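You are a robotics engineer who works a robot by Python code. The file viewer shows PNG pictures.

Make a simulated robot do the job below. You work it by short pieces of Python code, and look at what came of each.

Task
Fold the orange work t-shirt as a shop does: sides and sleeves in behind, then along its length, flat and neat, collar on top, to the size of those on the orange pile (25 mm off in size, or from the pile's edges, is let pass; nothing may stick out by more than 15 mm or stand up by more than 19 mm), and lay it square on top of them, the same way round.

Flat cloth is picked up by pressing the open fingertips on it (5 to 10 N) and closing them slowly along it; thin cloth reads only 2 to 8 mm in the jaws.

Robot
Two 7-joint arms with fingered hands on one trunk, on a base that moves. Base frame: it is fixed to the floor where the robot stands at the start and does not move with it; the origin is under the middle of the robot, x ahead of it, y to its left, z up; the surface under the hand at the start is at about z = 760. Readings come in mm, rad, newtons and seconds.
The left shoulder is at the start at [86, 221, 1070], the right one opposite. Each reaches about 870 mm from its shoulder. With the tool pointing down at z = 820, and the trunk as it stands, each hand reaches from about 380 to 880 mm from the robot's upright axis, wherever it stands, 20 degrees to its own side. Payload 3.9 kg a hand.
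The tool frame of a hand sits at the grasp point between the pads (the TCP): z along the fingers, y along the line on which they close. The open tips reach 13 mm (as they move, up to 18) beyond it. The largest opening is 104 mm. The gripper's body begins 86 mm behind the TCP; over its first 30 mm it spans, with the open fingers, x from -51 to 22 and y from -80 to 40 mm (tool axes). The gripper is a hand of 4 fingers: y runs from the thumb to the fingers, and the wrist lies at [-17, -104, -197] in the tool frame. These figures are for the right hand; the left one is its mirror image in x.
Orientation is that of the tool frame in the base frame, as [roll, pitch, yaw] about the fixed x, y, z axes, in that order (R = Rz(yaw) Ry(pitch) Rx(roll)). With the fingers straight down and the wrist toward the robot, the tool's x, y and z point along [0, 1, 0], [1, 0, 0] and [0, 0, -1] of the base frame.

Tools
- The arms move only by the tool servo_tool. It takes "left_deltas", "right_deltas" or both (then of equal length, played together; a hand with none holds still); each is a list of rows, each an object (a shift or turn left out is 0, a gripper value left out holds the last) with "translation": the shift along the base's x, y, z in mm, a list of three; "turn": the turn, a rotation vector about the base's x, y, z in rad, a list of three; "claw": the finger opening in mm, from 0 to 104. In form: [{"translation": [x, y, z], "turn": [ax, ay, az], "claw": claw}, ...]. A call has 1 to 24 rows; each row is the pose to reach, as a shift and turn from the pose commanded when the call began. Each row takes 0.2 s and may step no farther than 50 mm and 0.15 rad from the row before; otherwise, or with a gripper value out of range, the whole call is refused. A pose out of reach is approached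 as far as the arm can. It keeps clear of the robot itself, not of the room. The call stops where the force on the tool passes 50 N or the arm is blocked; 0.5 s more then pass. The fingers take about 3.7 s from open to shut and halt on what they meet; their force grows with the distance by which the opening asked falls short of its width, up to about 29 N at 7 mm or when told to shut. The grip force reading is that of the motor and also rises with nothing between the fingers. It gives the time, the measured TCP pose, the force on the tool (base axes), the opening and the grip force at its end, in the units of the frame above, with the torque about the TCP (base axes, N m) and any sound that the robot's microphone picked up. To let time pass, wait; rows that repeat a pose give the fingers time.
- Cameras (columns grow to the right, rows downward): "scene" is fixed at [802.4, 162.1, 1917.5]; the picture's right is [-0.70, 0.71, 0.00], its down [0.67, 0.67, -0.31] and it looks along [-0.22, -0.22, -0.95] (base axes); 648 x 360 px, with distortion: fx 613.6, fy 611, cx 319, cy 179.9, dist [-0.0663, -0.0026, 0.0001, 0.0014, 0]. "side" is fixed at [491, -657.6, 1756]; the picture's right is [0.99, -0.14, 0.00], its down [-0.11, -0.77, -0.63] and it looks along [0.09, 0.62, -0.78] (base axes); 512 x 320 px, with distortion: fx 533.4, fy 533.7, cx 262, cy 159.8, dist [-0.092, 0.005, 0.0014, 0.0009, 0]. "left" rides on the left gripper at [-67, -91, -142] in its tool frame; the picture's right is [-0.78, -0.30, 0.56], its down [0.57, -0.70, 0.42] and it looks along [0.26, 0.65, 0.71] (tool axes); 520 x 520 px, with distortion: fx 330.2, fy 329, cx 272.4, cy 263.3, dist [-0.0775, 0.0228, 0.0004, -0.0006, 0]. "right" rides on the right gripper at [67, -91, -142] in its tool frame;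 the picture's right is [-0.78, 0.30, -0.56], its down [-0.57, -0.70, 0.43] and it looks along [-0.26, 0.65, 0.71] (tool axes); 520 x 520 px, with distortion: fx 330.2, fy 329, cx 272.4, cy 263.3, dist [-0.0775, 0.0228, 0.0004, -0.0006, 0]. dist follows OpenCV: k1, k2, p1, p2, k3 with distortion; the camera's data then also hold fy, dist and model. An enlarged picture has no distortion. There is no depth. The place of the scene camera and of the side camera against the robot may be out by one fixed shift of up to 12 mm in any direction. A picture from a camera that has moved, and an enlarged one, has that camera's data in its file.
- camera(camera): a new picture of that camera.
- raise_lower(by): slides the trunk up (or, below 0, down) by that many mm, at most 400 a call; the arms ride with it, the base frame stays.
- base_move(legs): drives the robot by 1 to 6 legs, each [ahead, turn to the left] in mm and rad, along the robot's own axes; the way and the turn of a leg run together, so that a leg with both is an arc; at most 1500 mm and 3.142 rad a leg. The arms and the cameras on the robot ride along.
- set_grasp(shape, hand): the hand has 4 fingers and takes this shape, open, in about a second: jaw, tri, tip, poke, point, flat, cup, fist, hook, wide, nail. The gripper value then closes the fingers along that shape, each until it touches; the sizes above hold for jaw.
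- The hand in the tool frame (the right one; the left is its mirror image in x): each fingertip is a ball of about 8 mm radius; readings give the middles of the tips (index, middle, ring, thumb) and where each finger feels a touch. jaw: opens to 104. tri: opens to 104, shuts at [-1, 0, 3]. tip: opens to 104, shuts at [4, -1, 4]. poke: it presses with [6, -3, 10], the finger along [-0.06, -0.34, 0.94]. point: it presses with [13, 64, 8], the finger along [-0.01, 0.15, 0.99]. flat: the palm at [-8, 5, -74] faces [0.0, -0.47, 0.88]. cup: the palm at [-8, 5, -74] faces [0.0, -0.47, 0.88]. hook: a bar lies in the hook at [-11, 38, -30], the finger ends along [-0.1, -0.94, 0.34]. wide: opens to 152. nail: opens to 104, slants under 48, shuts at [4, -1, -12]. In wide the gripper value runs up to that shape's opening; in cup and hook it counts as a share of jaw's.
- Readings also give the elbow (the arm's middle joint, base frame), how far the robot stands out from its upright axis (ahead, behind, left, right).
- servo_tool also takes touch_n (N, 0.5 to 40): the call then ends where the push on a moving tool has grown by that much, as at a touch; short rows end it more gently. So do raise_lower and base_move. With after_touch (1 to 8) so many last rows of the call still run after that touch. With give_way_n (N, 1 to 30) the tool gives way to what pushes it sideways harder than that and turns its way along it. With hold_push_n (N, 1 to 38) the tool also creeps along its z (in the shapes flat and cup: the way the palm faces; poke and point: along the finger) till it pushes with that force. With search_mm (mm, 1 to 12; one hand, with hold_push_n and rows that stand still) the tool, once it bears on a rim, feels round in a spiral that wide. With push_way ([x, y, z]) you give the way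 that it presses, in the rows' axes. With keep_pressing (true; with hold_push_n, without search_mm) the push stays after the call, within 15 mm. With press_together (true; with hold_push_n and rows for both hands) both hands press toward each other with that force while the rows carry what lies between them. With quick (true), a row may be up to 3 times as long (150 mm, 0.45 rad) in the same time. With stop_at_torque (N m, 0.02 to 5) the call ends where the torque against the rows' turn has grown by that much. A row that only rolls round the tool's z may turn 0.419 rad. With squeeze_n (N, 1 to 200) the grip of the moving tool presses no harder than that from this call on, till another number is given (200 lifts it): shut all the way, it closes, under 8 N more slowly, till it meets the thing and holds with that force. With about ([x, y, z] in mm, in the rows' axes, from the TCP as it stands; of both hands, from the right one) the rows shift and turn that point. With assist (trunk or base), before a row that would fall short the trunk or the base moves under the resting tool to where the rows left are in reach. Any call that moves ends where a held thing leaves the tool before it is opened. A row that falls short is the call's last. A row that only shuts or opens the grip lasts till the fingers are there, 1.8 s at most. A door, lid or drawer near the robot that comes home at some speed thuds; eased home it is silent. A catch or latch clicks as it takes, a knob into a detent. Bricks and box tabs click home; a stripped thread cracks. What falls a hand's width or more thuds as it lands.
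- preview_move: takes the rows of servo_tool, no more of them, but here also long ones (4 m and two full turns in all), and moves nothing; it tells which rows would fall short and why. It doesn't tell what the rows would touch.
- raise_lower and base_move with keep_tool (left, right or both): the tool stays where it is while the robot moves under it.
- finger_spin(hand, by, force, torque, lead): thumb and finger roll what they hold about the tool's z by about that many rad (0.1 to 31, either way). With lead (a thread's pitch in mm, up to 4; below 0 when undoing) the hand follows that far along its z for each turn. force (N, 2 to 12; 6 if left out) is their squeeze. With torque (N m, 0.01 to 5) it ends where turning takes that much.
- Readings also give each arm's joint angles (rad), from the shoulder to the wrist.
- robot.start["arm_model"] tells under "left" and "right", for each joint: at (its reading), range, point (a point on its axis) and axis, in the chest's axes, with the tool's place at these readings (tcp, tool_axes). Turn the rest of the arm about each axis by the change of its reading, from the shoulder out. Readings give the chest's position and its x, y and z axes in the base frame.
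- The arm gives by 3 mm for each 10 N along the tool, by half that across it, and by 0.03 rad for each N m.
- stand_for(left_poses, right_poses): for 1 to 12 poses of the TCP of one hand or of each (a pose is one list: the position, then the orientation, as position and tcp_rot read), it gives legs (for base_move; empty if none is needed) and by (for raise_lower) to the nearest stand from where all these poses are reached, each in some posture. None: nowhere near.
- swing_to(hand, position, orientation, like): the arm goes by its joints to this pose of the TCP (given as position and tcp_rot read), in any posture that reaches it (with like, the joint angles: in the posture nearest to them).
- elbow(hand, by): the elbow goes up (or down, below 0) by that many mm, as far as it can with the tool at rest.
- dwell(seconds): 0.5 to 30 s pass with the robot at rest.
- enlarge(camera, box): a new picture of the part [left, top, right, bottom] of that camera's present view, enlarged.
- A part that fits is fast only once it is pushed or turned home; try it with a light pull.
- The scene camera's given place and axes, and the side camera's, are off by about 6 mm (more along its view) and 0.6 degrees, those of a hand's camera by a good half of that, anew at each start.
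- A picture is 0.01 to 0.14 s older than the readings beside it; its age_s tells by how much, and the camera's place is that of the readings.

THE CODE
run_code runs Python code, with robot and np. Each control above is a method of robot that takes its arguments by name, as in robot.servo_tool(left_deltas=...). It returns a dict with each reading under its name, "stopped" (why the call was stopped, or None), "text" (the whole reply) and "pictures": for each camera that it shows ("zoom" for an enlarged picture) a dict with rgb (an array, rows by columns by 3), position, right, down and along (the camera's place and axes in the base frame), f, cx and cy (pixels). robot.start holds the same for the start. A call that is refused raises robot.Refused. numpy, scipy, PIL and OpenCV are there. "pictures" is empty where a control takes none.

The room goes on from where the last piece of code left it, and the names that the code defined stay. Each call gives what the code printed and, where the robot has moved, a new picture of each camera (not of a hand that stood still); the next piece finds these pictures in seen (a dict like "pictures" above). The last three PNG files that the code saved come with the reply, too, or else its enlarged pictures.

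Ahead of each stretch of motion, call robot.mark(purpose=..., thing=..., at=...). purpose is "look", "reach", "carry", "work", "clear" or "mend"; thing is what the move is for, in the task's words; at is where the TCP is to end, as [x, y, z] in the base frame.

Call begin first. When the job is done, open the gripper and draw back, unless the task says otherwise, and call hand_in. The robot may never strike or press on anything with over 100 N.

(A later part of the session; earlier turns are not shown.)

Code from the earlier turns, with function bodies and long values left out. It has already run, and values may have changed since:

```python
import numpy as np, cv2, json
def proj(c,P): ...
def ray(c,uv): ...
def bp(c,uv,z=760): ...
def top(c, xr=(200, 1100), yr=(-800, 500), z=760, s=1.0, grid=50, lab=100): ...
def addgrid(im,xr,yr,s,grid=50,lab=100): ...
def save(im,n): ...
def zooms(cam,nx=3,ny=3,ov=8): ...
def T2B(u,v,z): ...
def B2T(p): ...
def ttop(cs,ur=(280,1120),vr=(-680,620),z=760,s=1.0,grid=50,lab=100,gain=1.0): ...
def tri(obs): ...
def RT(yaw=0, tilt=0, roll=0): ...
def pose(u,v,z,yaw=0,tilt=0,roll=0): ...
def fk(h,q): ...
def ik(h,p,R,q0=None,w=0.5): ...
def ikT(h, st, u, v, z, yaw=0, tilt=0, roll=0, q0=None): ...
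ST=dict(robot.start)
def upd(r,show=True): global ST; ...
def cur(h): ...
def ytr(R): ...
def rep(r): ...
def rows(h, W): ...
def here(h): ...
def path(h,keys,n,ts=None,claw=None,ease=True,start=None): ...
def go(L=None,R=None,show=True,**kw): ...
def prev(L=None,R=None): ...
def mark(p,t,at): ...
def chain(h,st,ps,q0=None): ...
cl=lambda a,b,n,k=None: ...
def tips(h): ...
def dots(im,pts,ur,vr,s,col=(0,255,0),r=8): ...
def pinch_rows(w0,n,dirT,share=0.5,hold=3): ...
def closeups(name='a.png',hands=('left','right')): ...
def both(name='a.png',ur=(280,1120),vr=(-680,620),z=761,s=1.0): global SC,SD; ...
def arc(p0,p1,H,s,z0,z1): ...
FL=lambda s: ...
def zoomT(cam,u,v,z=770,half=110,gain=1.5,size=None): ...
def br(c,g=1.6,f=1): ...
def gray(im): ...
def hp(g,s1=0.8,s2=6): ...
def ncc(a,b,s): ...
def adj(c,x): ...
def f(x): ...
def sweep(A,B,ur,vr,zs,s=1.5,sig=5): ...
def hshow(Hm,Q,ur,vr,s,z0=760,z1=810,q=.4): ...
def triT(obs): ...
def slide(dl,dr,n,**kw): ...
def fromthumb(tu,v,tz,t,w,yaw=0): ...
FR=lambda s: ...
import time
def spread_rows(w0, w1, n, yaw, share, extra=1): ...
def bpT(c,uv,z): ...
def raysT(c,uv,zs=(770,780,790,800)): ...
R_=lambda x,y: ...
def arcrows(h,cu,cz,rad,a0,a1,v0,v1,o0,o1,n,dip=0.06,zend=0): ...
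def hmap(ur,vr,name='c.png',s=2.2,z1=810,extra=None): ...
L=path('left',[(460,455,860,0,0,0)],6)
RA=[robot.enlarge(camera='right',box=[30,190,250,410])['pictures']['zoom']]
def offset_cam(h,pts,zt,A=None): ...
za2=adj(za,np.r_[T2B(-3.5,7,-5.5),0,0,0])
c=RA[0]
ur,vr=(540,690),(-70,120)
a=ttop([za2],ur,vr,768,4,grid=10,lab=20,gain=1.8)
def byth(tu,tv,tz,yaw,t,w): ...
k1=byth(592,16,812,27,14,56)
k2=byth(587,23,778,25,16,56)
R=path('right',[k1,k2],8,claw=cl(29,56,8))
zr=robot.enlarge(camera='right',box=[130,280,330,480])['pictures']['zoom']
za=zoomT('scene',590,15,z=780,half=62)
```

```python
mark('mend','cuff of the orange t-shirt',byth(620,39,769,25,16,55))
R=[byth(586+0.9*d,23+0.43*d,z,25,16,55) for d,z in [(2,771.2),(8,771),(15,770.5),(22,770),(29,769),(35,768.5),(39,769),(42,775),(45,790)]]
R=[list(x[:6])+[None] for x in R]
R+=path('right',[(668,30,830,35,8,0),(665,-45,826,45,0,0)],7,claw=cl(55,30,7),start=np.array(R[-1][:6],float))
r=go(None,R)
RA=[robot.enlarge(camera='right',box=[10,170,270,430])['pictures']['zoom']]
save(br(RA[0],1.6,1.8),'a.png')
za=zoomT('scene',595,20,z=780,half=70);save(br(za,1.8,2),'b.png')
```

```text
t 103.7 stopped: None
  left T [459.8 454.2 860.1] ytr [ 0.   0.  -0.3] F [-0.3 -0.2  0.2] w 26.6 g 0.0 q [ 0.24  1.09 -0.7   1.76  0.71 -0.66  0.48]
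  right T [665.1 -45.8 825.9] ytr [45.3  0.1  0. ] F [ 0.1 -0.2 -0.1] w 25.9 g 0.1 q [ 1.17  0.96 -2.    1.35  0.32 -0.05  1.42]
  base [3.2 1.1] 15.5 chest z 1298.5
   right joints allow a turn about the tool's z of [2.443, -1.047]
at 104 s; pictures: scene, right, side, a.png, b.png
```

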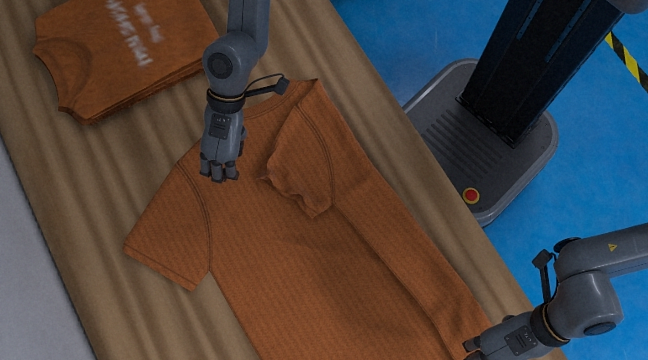

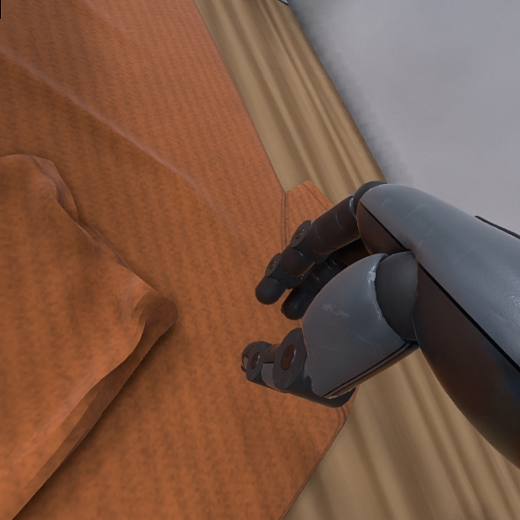

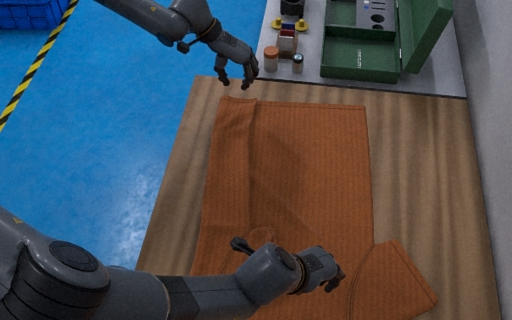

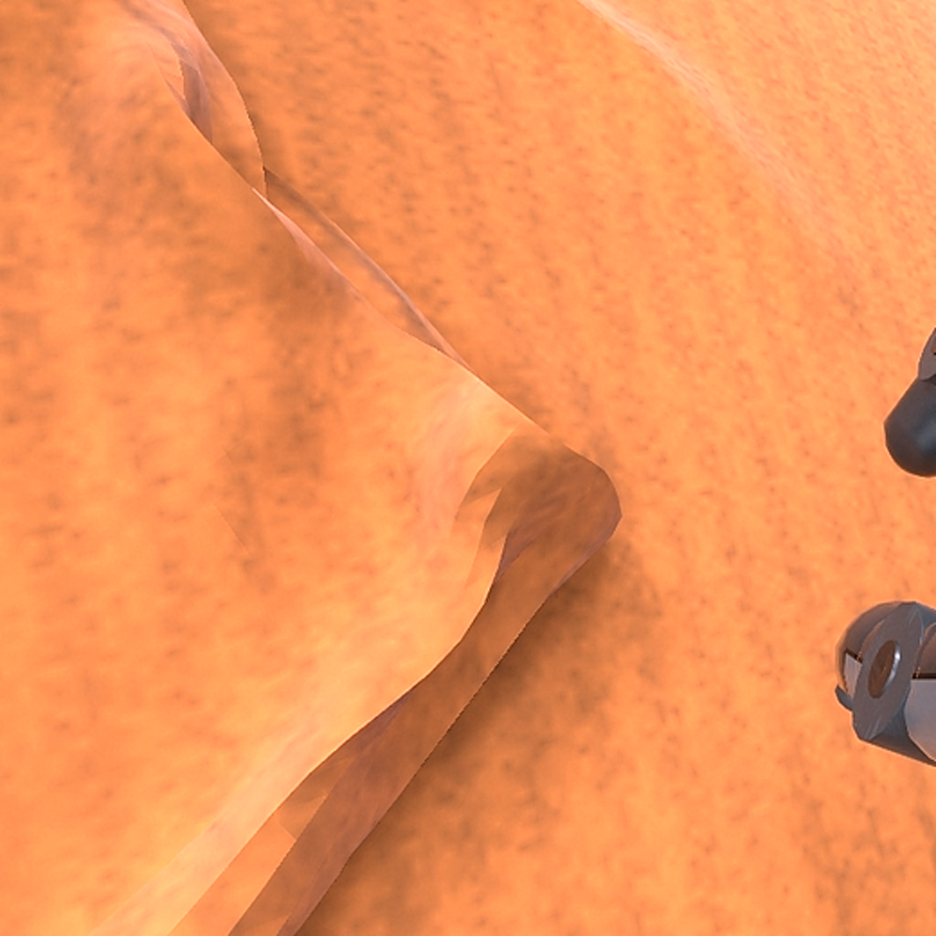

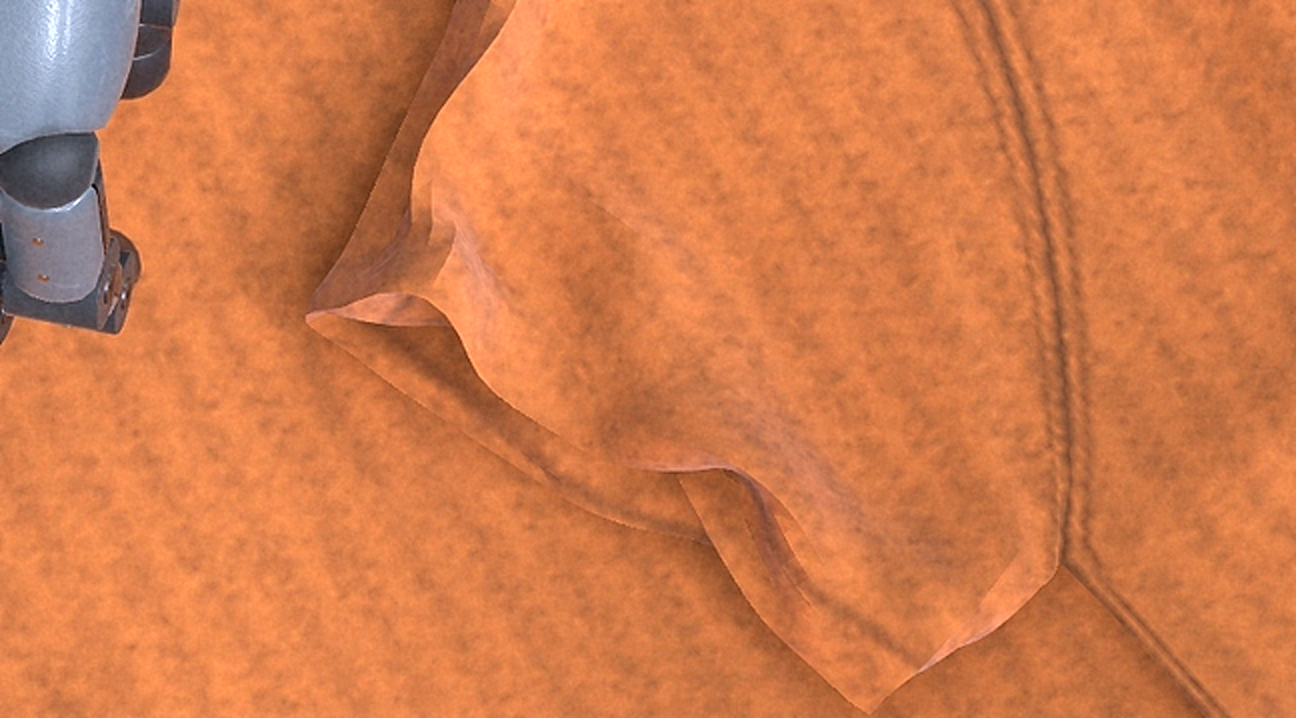

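```python
o=offset_cam('right',[(670,60),(660,120),(710,20)],756.5);print(o)
ur,vr=(500,680),(-110,130)
A=adj([zoomT('scene',590,10,half=110)],np.r_[T2B(o[0][3],o[0][4],-5.5),0,0,0]);cR=zooms('right',3,3)
Hm,Q=sweep(A,cR,ur,vr,np.arange(752,800,1.),s=3,sig=9)
save(np.hstack([ttop(A,ur,vr,770,3,grid=20,lab=100,gain=1.8),hshow(Hm+5.5,Q,ur,vr,3,q=.35)]),'a.png')
save(ttop(zooms('scene'),(330,980),(-280,540),761,1.4,gain=1.5),'b.png')
```

```text
[(670, 60, 0.75, -9.5, 10.0), (660, 120, 0.43, 2.5, 9.0), (710, 20, 0.45, -10.0, 11.0)]
at 104 s; pictures: a.png, b.png
```

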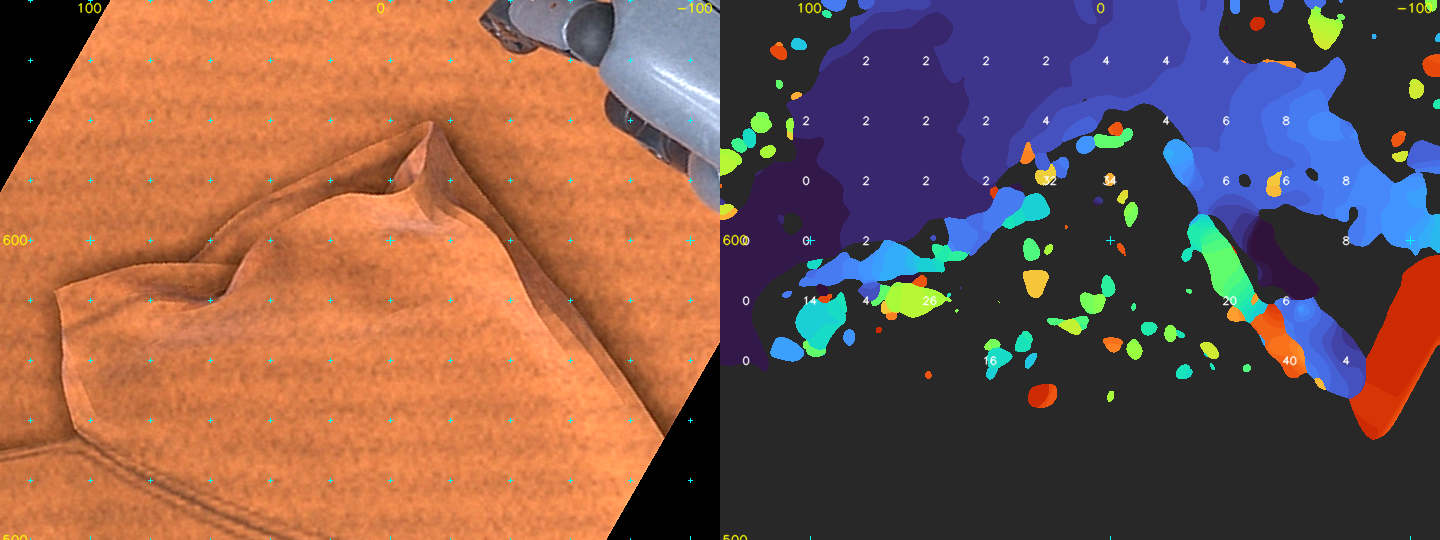

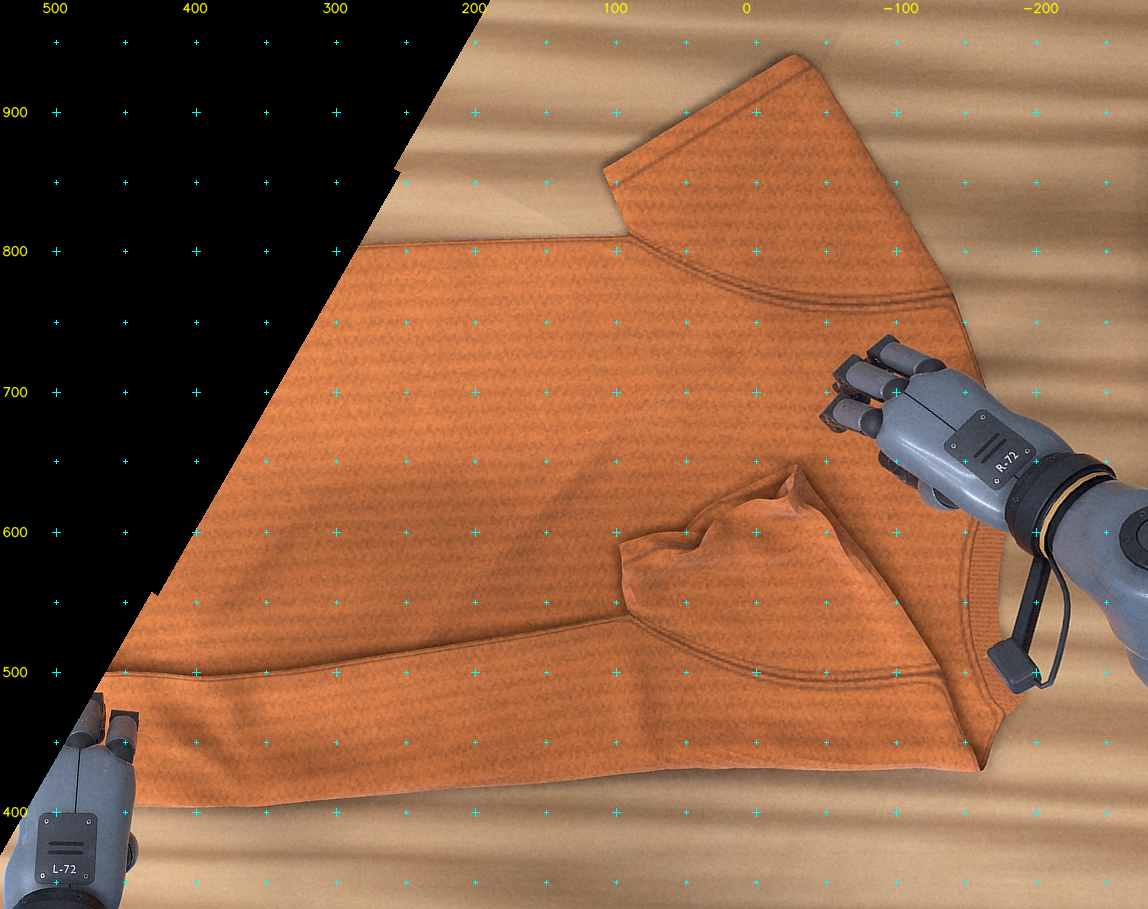

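```python
qL0=np.array([0.5,1.0,-0.7,1.7,0.8,-1.0,0.5]);qR0=np.array([0.5,0.9,-0.7,1.7,0.6,-1.2,0.9])
def dense(ks,n=3):
    ks=np.array(ks,float);return [ks[0]]+[ks[i]+(ks[i+1]-ks[i])*j/n for i in range(len(ks)-1) for j in range(1,n+1)]
def ev(h,st,ks,q0):
    o=chain(h,st,dense(ks),q0);return '%3.0f/%.2f/elz%4.0f'%(max(x[0] for x in o),min(x[1] for x in o),min(x[3][3][2] for x in o))
FLk=[(775,485,775,0,0,0),(690,485,840,0,20,0),(607,485,790,0,40,0)]
FRk=[(925,-22,775,-15,0,0),(705,-22,950,0,20,0),(508,-22,790,15,40,0)]
LLk=[(450,480,775,-90,0,0),(455,350,920,-90,-5,0),(465,50,930,-90,-20,0),(475,-145,795,-90,-35,0)]
LRk=[(635,485,775,90,0,0),(640,350,920,90,5,0),(650,50,930,90,20,0),(660,-145,795,90,35,0)]
for st in [(150,41,15.5),(120,160,0),(150,160,0),(150,130,0),(180,170,0),(130,130,10),(170,110,15)]:
    for cz in (1100,1200):
        s=st+(cz,);print(s,'far L',ev('left',s,FLk,qL0),'R',ev('right',s,FRk,qR0),'| len L',ev('left',s,LLk,qL0),'R',ev('right',s,LRk,qR0))
```

```text
(150, 41, 15.5, 1100) far L   0/0.50/elz 892 R  17/0.05/elz 845 | len L  11/0.05/elz 915 R   8/0.06/elz 883
(150, 41, 15.5, 1200) far L   0/0.74/elz 966 R   0/0.15/elz 994 | len L   0/0.05/elz 972 R  40/0.05/elz1092
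(120, 160, 0, 1100) far L   0/0.33/elz 874 R   0/0.05/elz 916 | len L 456/0.05/elz1201 R   0/0.05/elz 916
(120, 160, 0, 1200) far L   0/0.57/elz 942 R  17/0.26/elz1104 | len L  38/0.05/elz 933 R  29/0.05/elz1073
(150, 160, 0, 1100) far L   0/0.25/elz 885 R  11/0.05/elz 831 | len L 456/0.05/elz1217 R   0/0.17/elz 909
(150, 160, 0, 1200) far L   0/0.49/elz 953 R   0/0.21/elz1008 | len L  50/0.05/elz 934 R   9/0.05/elz1077
(150, 130, 0, 1100) far L   0/0.27/elz 891 R  14/0.05/elz 819 | len L 426/0.05/elz1219 R   1/0.05/elz1029
(150, 130, 0, 1200) far L   0/0.52/elz 959 R   0/0.22/elz 997 | len L 480/0.05/elz1202 R  34/0.05/elz1077
(180, 170, 0, 1100) far L   0/0.16/elz 897 R  45/0.05/elz 833 | len L 467/0.05/elz1227 R   0/0.19/elz 895
(180, 170, 0, 1200) far L   0/0.41/elz 965 R   0/0.14/elz1021 | len L 520/0.05/elz1229 R   0/0.13/elz1015
(130, 130, 10, 1100) far L   0/0.40/elz 867 R  24/0.05/elz 830 | len L  29/0.05/elz 902 R   0/0.31/elz 911
(130, 130, 10, 1200) far L   0/0.66/elz 938 R   0/0.18/elz1025 | len L  58/0.05/elz 963 R   3/0.07/elz 992
(170, 110, 15, 1100) far L   0/0.36/elz 876 R  70/0.05/elz 836 | len L  36/0.05/elz 909 R   0/0.22/elz 883
(170, 110, 15, 1200) far L   0/0.62/elz 948 R   0/0.06/elz1017 | len L  58/0.05/elz 939 R   0/0.28/elz1030
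at 104 s; pictures: none, as the robot has not moved
```

```python
def ev2(h,st,ks,q0s):
    best=None
    for q0 in q0s:
        o=chain(h,st,dense(ks,2),q0);e=max(x[0] for x in o);m=min(x[1] for x in o)
        if best is None or (round(e),-m)<(round(best[0]),-best[1]): best=(e,m,o)
    return best
def lenpath(u0,u1,yaw,H):
    sg=-1 if yaw<0 else 1
    return [(u0,482,775,yaw,0,0),(u0+5,370,775+H*.8,yaw,sg*0,0),(u0+12,170,775+H,yaw,sg*10,0),(u1-5,-30,775+H*.8,yaw,sg*20,0),(u1,-145,795,yaw,sg*30,0)]
qLs=[np.array([0.5,1.0,-0.7,1.7,1.2,-1.0,-0.6])];qRs=[np.array([0.6,0.9,-0.7,1.6,1.4,-1.0,-0.6])]
t0=time.time()
for st in [(60,170,0),(100,170,0),(100,100,10),(100,230,-10),(130,60,15),(150,41,15.5)]:
    for cz in (1130,1250):
        s=st+(cz,);out=[]
        for h,u0,u1,yw,qs in (('left',450,475,-90,qLs),('right',635,660,90,qRs),('left',635,660,-90,qLs),('right',450,475,90,qRs)):
            e,m,o=ev2(h,s,lenpath(u0,u1,yw,140),qs);out.append('%s%d:%3.0f/%.2f'%(h[0],u0,e,m))
        print(s,out)
print(time.time()-t0)
```

```text
(60, 170, 0, 1130) ['l450: 25/0.05', 'r635: 38/0.05', 'l635:118/0.05', 'r450:  0/0.15']
(60, 170, 0, 1250) ['l450: 61/0.05', 'r635: 83/0.05', 'l635:153/0.05', 'r450:  0/0.17']
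(100, 170, 0, 1130) ['l450: 17/0.05', 'r635:  9/0.05', 'l635: 93/0.05', 'r450:  2/0.05']
(100, 170, 0, 1250) ['l450: 50/0.05', 'r635: 55/0.05', 'l635:128/0.05', 'r450:  0/0.17']
(100, 100, 10, 1130) ['l450:  0/0.05', 'r635: 19/0.08', 'l635: 85/0.05', 'r450: 35/0.05']
(100, 100, 10, 1250) ['l450: 36/0.05', 'r635: 68/0.05', 'l635:121/0.05', 'r450:  0/0.09']
(100, 230, -10, 1130) ['l450:466/0.05', 'r635: 20/0.05', 'l635: 99/0.05', 'r450:  0/0.12']
(100, 230, -10, 1250) ['l450: 57/0.05', 'r635: 67/0.05', 'l635:133/0.05', 'r450:  0/0.23']
(130, 60, 15, 1130) ['l450:  0/0.07', 'r635: 12/0.09', 'l635: 61/0.05', 'r450: 72/0.05']
(130, 60, 15, 1250) ['l450: 16/0.05', 'r635: 58/0.07', 'l635: 97/0.05', 'r450:  0/0.05']
(150, 41, 15.5, 1130) ['l450:  8/0.05', 'r635: 14/0.06', 'l635: 38/0.05', 'r450: 85/0.05']
(150, 41, 15.5, 1250) ['l450:  0/0.05', 'r635: 60/0.05', 'l635: 73/0.05', 'r450:  0/0.05']
25.09950065612793
at 104 s; pictures: none, as the robot has not moved
```

```python
mark('reach','far sleeve and hem corner of the orange t-shirt',(920,-22,800))
upd(robot.base_move(legs=[[152,0.0]]))
upd(robot.raise_lower(by=-100,keep_tool='both'))
print(ST['right_elbow'])
both(ur=(330,980),vr=(-280,540),s=1.4)
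zr=robot.enlarge(camera='right',box=[150,130,370,350])['pictures']['zoom'];save(br(zr,1.6,1.6),'c.png')
```

```text
t 105.5 stopped: None
  left T [610.7 494.5 858.5] ytr [-0.1 -0.1 -0.3] F [-0.4 -0.1 -0.2] w 26.6 g 0.1 q [ 0.24  1.09 -0.7   1.76  0.71 -0.66  0.48]
  right T [814.9  -5.9 824.5] ytr [45.2 -0.1  0. ] F [ 0.1 -0.2  0.1] w 29.5 g 0.1 q [ 1.17  0.95 -2.    1.35  0.32 -0.05  1.43]
  base [150.3  40.8] 15.2 chest z 1298.4
t 107.5 stopped: None
  left T [609.5 493.8 860.5] ytr [-0.2  0.1 -0.3] F [-0.3  0.1  0.4] w 26.6 g 0.1 q [ 0.26  1.27 -0.59  1.96  0.88 -0.8   0.51]
  right T [813.6  -6.2 826.4] ytr [45.2  0.1 -0.1] F [ 0.  -0.5  0. ] w 29.5 g 0.1 q [ 1.54  1.09 -2.27  1.61  0.43 -0.05  1.48]
  base [150.2  40.8] 15.2 chest z 1201.0
[464.0, -405.0, 1251.9]
at 108 s; pictures: scene, right, left, side, a.png, b.png, c.png
```

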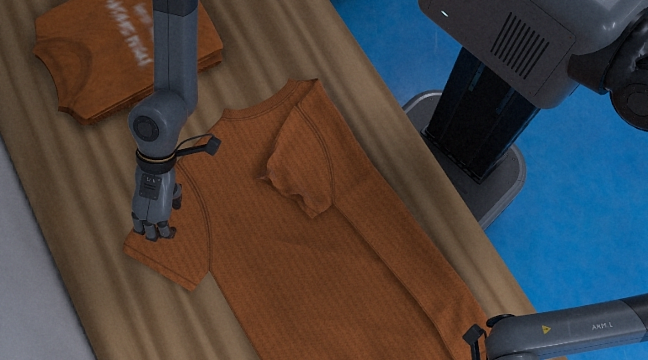

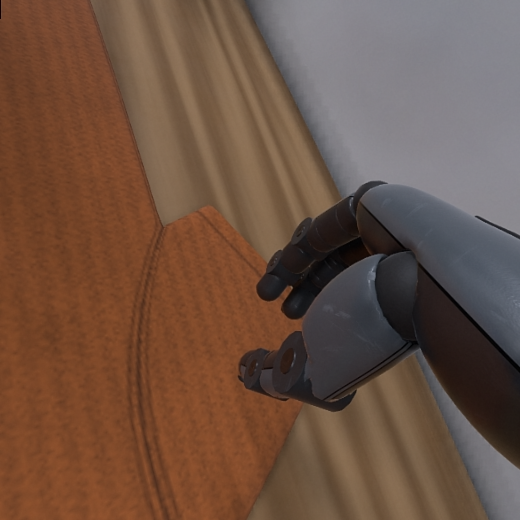

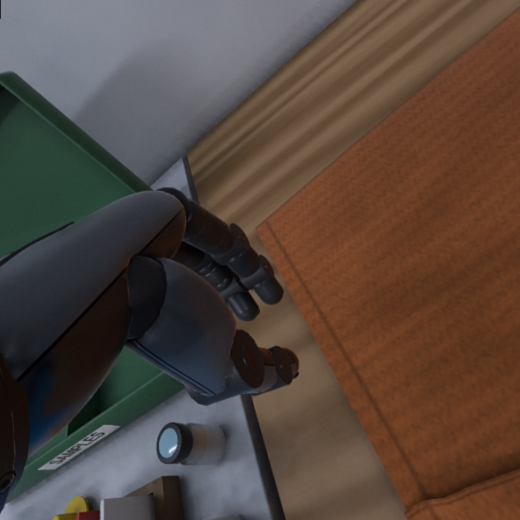

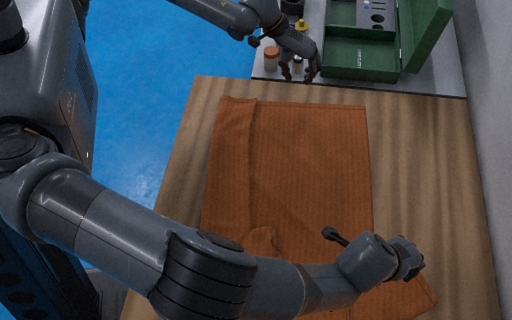

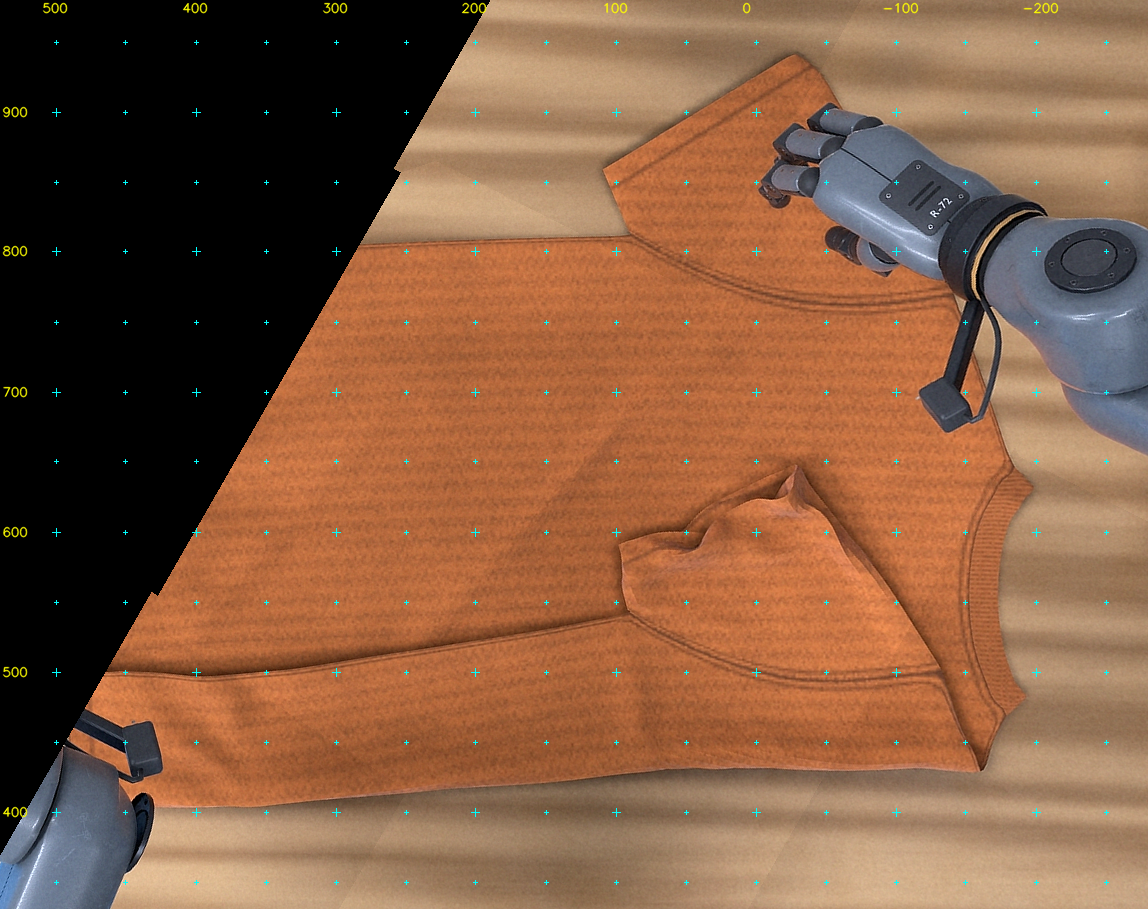

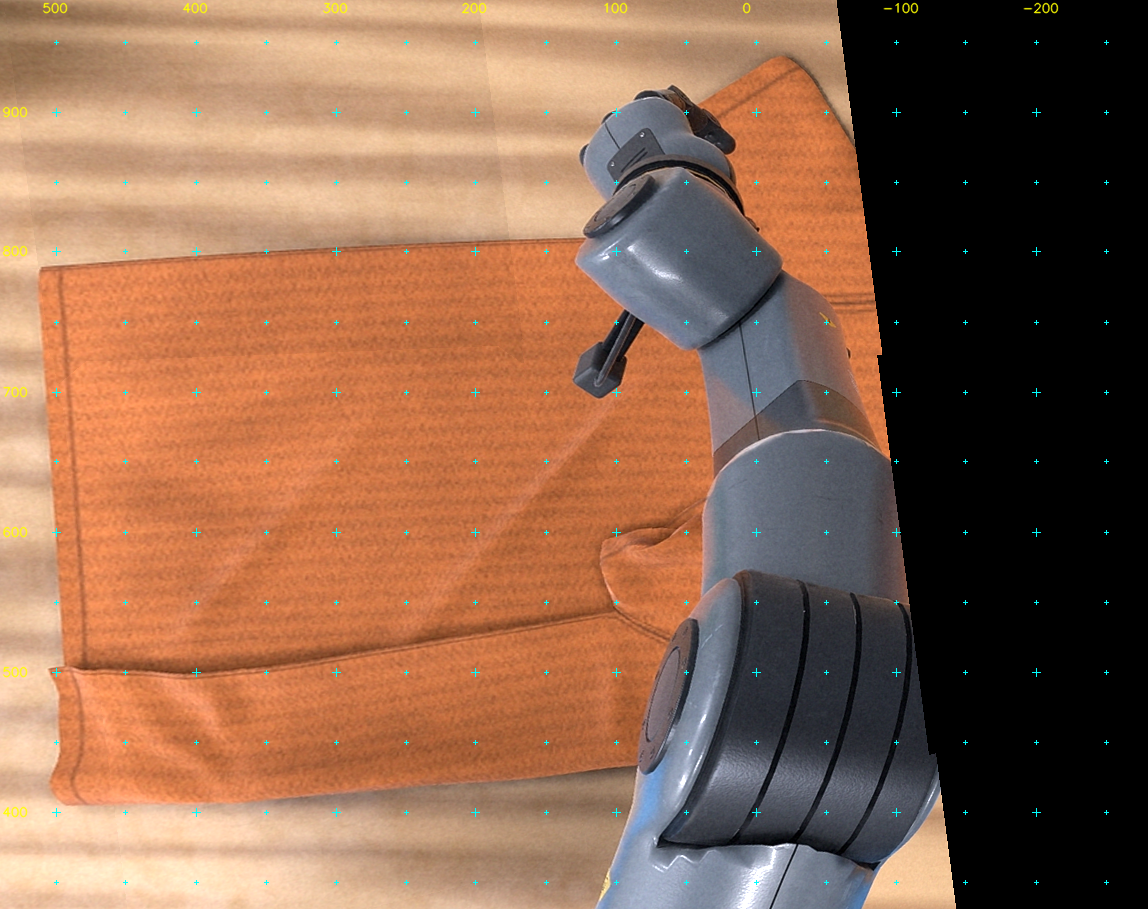

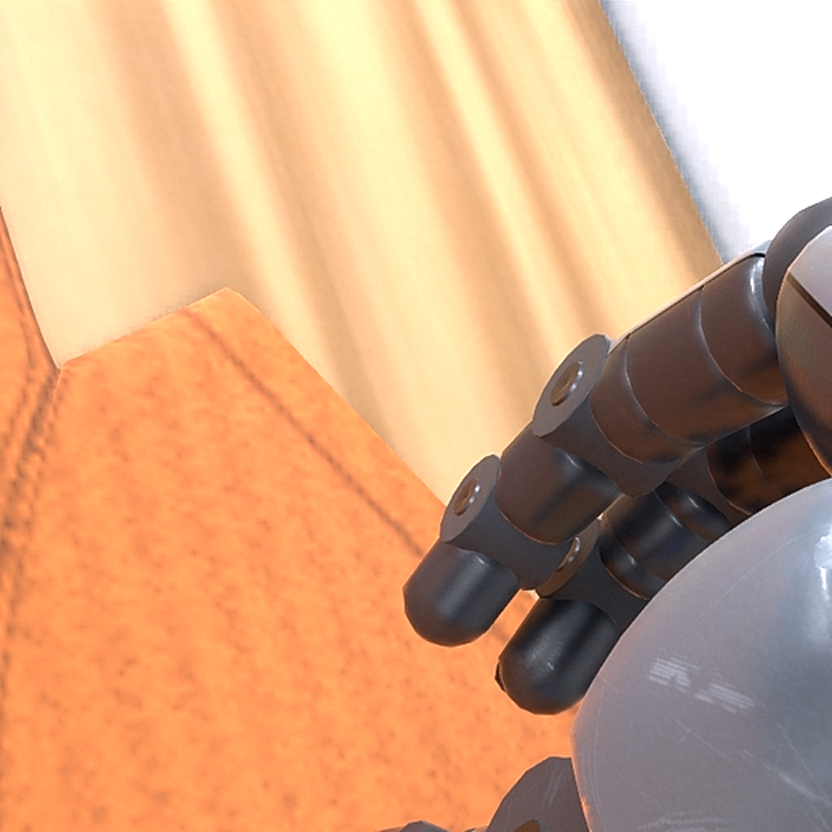

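```python
n=12
L=path('left',[(740,490,835,0,0,0),(781,486,800,0,0,0)],n,claw=cl(27,32,n))
R=path('right',[(895,-15,822,0,0,0),(918,-15,800,-18,0,0)],n,claw=cl(29,34,n))
p=robot.preview_move(left_deltas=rows('left',L),right_deltas=rows('right',R));print(p['text'][:400])
r=go(L,R);print(ST['right_elbow'])
def handtop(h,cu,cv_,z,half=80,s=4):
    ur,vr=(cu-half,cu+half),(cv_-half,cv_+half)
    c=zoomT(h,cu,cv_,z=z,half=half*1.1)
    return dots(ttop([c],ur,vr,z,s,grid=10,lab=20,gain=1.5),tips(h),ur,vr,s)
save(np.hstack([handtop('left',780,480,764),handtop('right',915,-15,759)]),'a.png')
```

```text
every row is in reach
left fingertips at the last pose, as now bent (base frame): [[899.0, 249.0, 796.0], [905.0, 268.0, 796.0], [911.0, 287.0, 800.0], [859.0, 269.0, 797.0]]
right fingertips at the last pose, as now bent (base frame): [[905.0, -262.0, 795.0], [894.0, -279.0, 795.0], [883.0, -295.0, 799.0], [861.0, -244.0, 797.0]]
t 110.5 stopped: None
  left T [780.6 486.3 799.8] ytr [ 0.1 -0.1 -0. ] F [-0.5  0.3  0.1] w 31.3 g 0.0 q [ 0.77  0.71 -0.82  1.13  0.92 -0.77  0.23]
  right T [918.1 -15.4 799.9] ytr [-18.    0.2  -0.2] F [-0.1 -0.4 -0.2] w 32.8 g 0.2 q [ 1.44  0.71 -2.11  1.2   1.03 -0.76  1.89]
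  base [150.2  40.8] 15.2 chest z 1198.8
   left joints allow a turn about the tool's z of [0.524, -1.571]
   right joints allow a turn about the tool's z of [0.698, -1.396]
[515.0, -321.0, 1195.0]
at 110 s; pictures: scene, right, left, side, a.png
```

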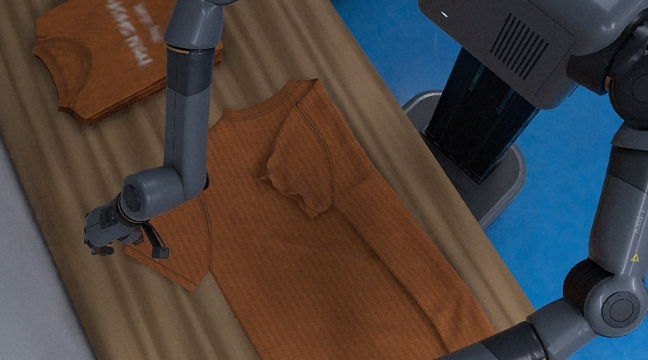

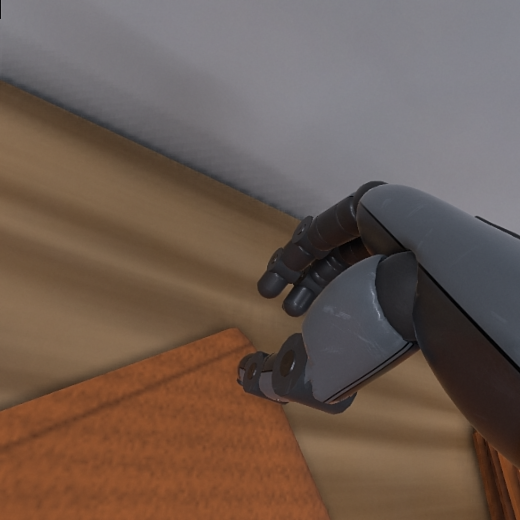

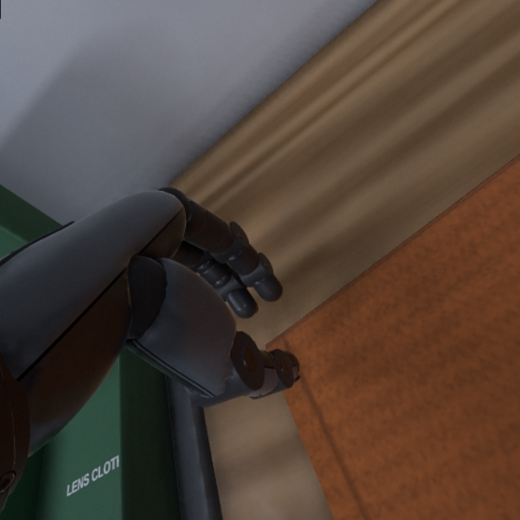

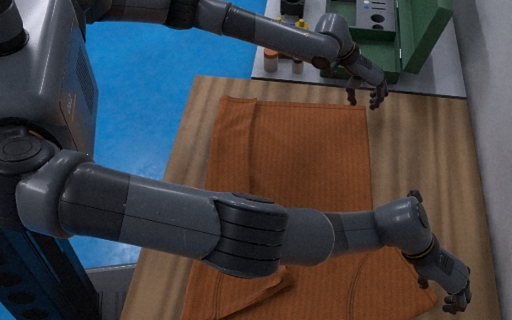

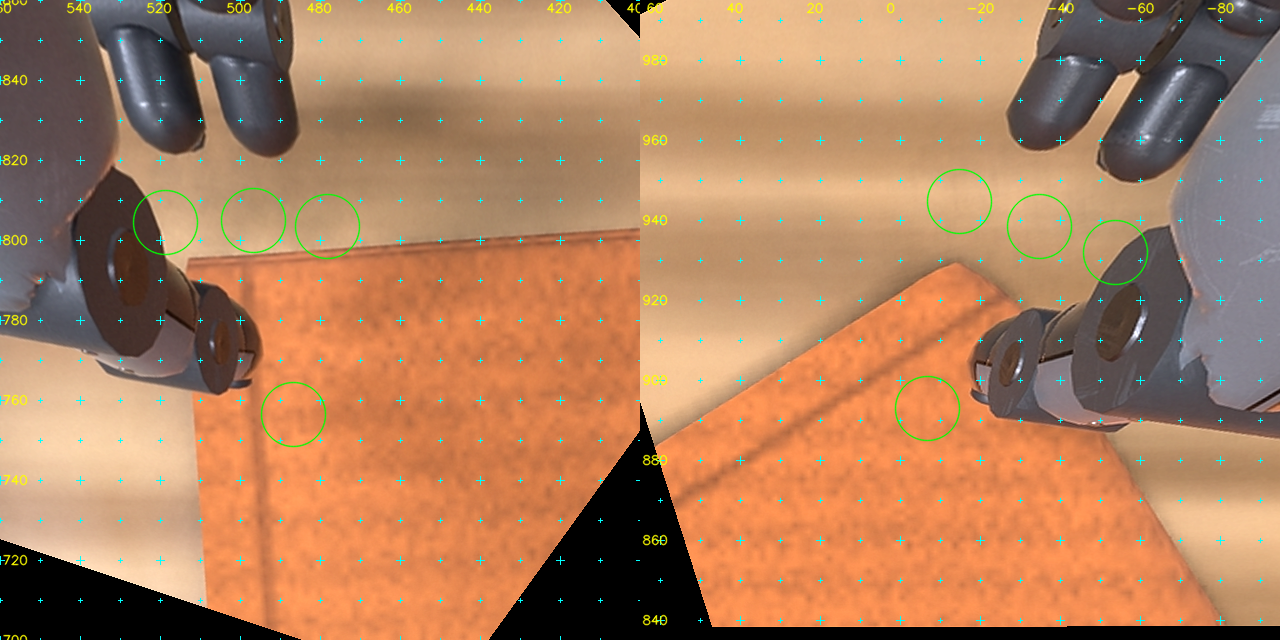

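```python
mark('work','pinch up the far side of the orange t-shirt',(905,-23,770))
L=[(782,487,793,0,0,0,None),(783,488,786,0,0,0,None)]+[(783,488,782,0,0,0,None)]*5
R=[(918,-22,792,-21,0,0,None),(917,-27,783,-24,0,0,None)]+[(917,-28,777,-24,0,0,None)]*5
go(L,R,hold_push_n=6)
print(tips('left'),tips('right'))
d=(-np.cos(np.radians(-24)),-np.sin(np.radians(-24)))
r=upd(robot.servo_tool(left_deltas=pinch_rows(32,8,(-1,0),0.6),right_deltas=pinch_rows(33,8,d,0.6),hold_push_n=6))
print(tips('left'),tips('right'))
closeups('c.png')
both(ur=(330,980),vr=(-280,540),s=1.4)
```

```text
t 112.0 stopped: None
  left T [782.9 487.5 776.2] ytr [ 0.  -0.1  0. ] F [-0.4 -0.4  5.7] w 31.7 g 0.0 q [ 0.78  0.66 -0.84  1.03  0.93 -0.72  0.18]
  right T [916.1 -27.7 765.4] ytr [-24.   -0.2   0.4] F [-0.1 -0.5  5.9] w 33.1 g 0.0 q [ 1.36  0.64 -2.09  1.09  1.04 -0.78  1.94]
  base [150.2  40.8] 15.2 chest z 1198.7
   left_mean force [-0.84, 0.03, 5.75]
   right_mean force [-0.18, -0.46, 2.34]
   left joints allow a turn about the tool's z of [0.349, -1.396]
   right joints allow a turn about the tool's z of [0.524, -1.396]
[[805.71369806 479.17378589 771.66369322]
 [807.21036467 497.7741442  772.36130335]
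 [806.81115819 519.7740494  776.1619356 ]
 [759.3139641  486.96269432 773.03759067]] [[942.57317379 -29.79329026 761.77153773]
 [934.26733459 -49.18690768 761.02277974]
 [925.63950243 -67.38252232 765.48373478]
 [891.97496726 -17.56670371 762.38966175]]
t 114.7 stopped: None
  left T [765.3 487.1 775.5] ytr [ 0.1  0.6 -0.1] F [ 1.8 -1.   6.8] w 3.6 g 29.3 q [ 0.71  0.72 -0.82  1.15  0.88 -0.72  0.24]
  right T [899.9 -20.2 763.7] ytr [-24.    0.2   0.5] F [ 1.9 -1.8  6.7] w 2.2 g 28.8 q [ 1.37  0.67 -2.09  1.18  0.97 -0.81  2.03]
  base [150.2  40.8] 15.2 chest z 1198.6
   left_mean force [1.6, -0.93, 6.55]
   left_touch [[-12.1, 10.5, 12.9], None, None, None]
   right_mean force [1.53, -1.94, 6.87]
   left joints allow a turn about the tool's z of [0.698, -1.571]
   right joints allow a turn about the tool's z of [0.698, -1.571]
[[776.25634326 479.11928566 771.03172479]
 [773.59487952 498.11688086 772.7660799 ]
 [768.92126462 516.91232814 775.67958043]
 [762.09090017 487.3962735  775.36551002]] [[909.0333707  -16.81669978 760.08616115]
 [900.03078585 -31.86739517 761.22195798]
 [890.68280922 -49.40407477 763.6386088 ]
 [901.12146852 -21.01488047 765.90312623]]
at 115 s; pictures: scene, right, left, side, c.png, a.png, b.png
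```

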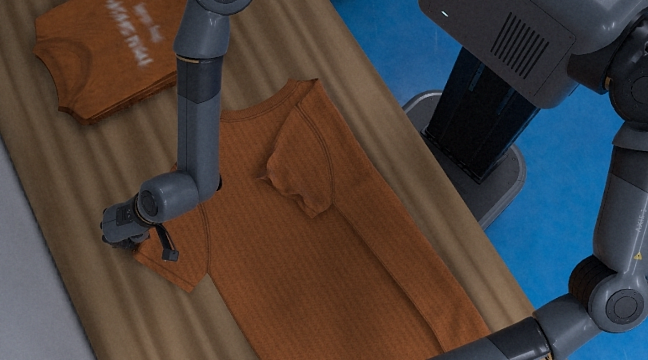

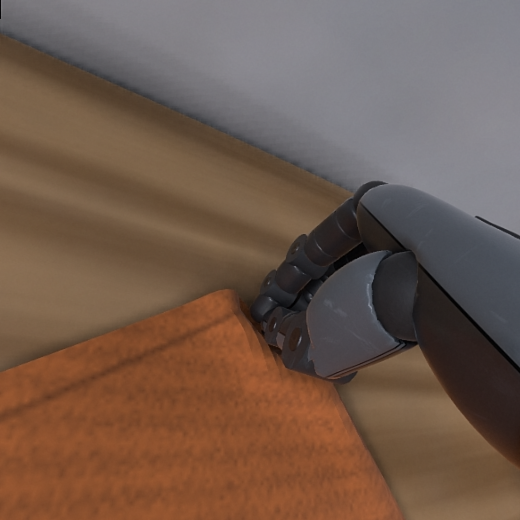

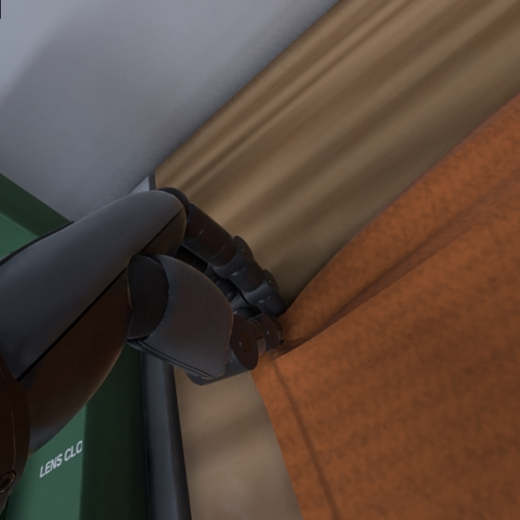

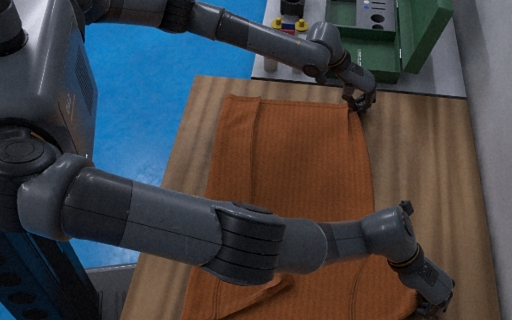

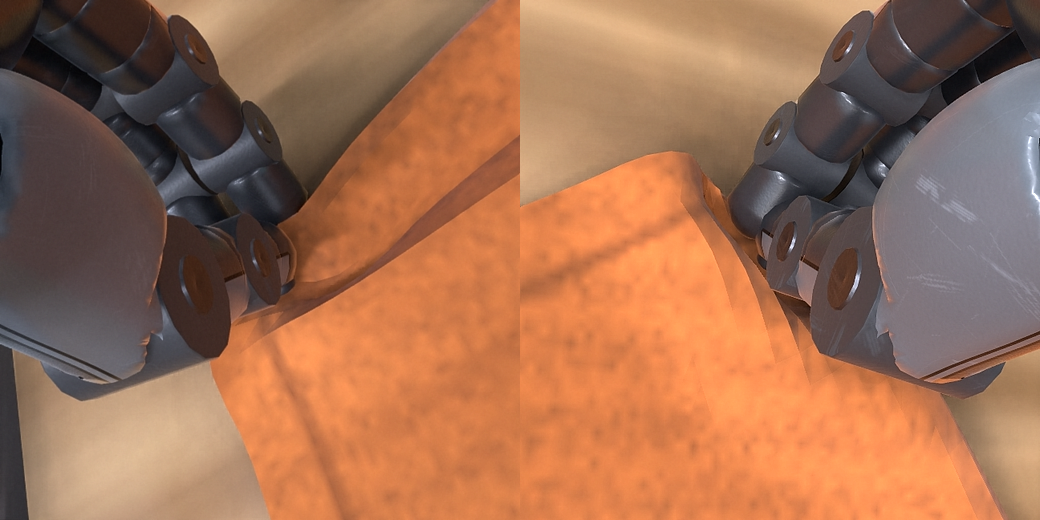

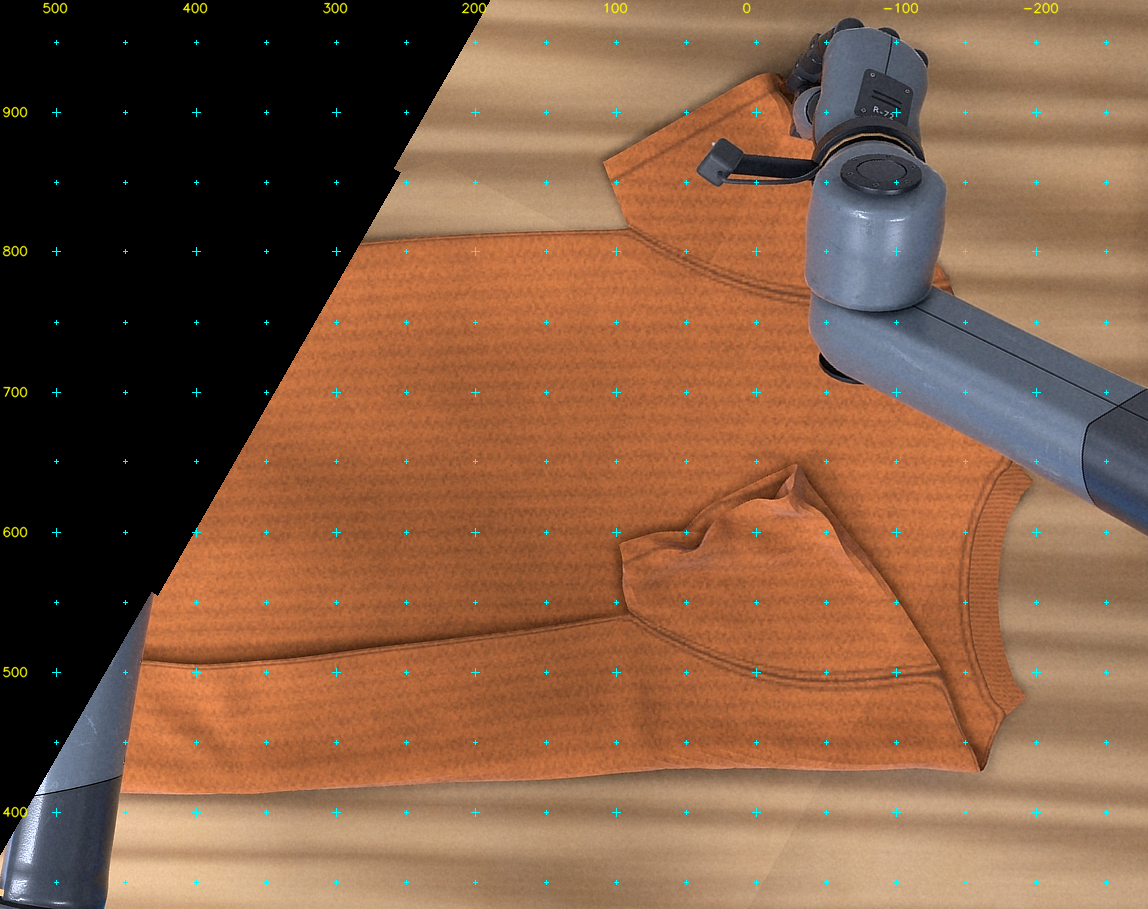

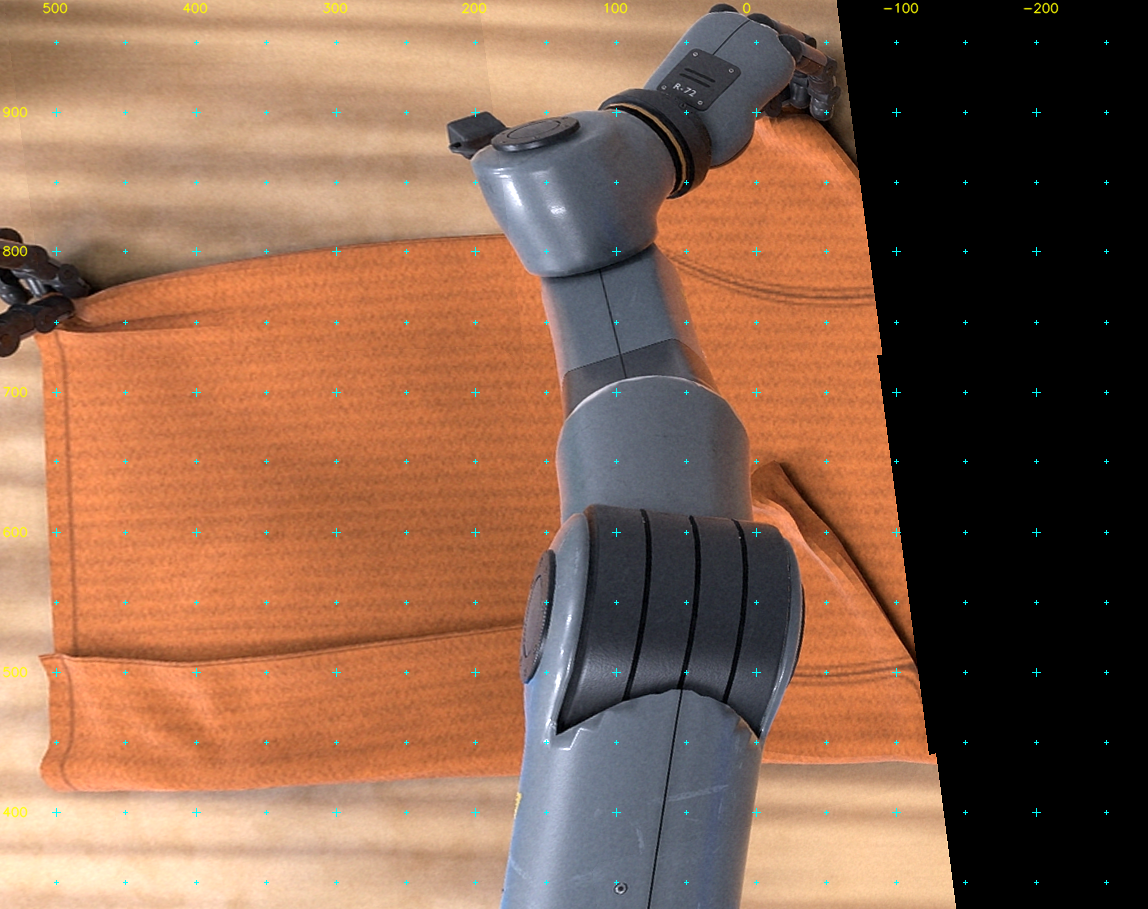

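```python
mark('work','fold the far side and sleeve of the orange t-shirt in',(508,-22,790))
L=path('left',[(764,487,785,0,1,0),(759,487,802,0,4,0)],5)
R=path('right',[(899,-20,776,-24,1,0),(892,-20,805,-22,3,0)],5)
r=go(L,R)
closeups('c.png')
zb=zoomT('side',890,-20,z=790,half=60);zc=zoomT('side',760,480,z=790,half=60)
save(np.hstack([br(zc,1.6,1.5),br(zb,1.6,1.5)]),'b.png')
Hm,Q=hmap((480,680),(-110,130),name='a.png',s=2.5)
```

```text
t 115.5 stopped: stopped in row 2 (right hand): the held thing left the tool; the commanded pose is now the measured one
  left T [761.2 487.9 780. ] ytr [0.2 0.3 0. ] F [-0.4 -0.1 -0.1] w 3.2 g 29.9 q [ 0.7   0.74 -0.81  1.19  0.88 -0.74  0.26]
  right T [896.6 -19.2 773. ] ytr [-24.    0.7  -0.3] F [-0.1 -0.4 -0.1] w 0.0 g 28.8 q [ 1.39  0.7  -2.09  1.23  0.96 -0.85  2.04]
  base [150.2  40.8] 15.2 chest z 1198.6
   left joints allow a turn about the tool's z of [0.698, -1.571]
   right joints allow a turn about the tool's z of [0.698, -1.571]
   stopped in row 2 (right hand) the held thing left the tool; the commanded pose is now the measured one
at 116 s; pictures: scene, right, left, side, c.png, b.png, a.png
```

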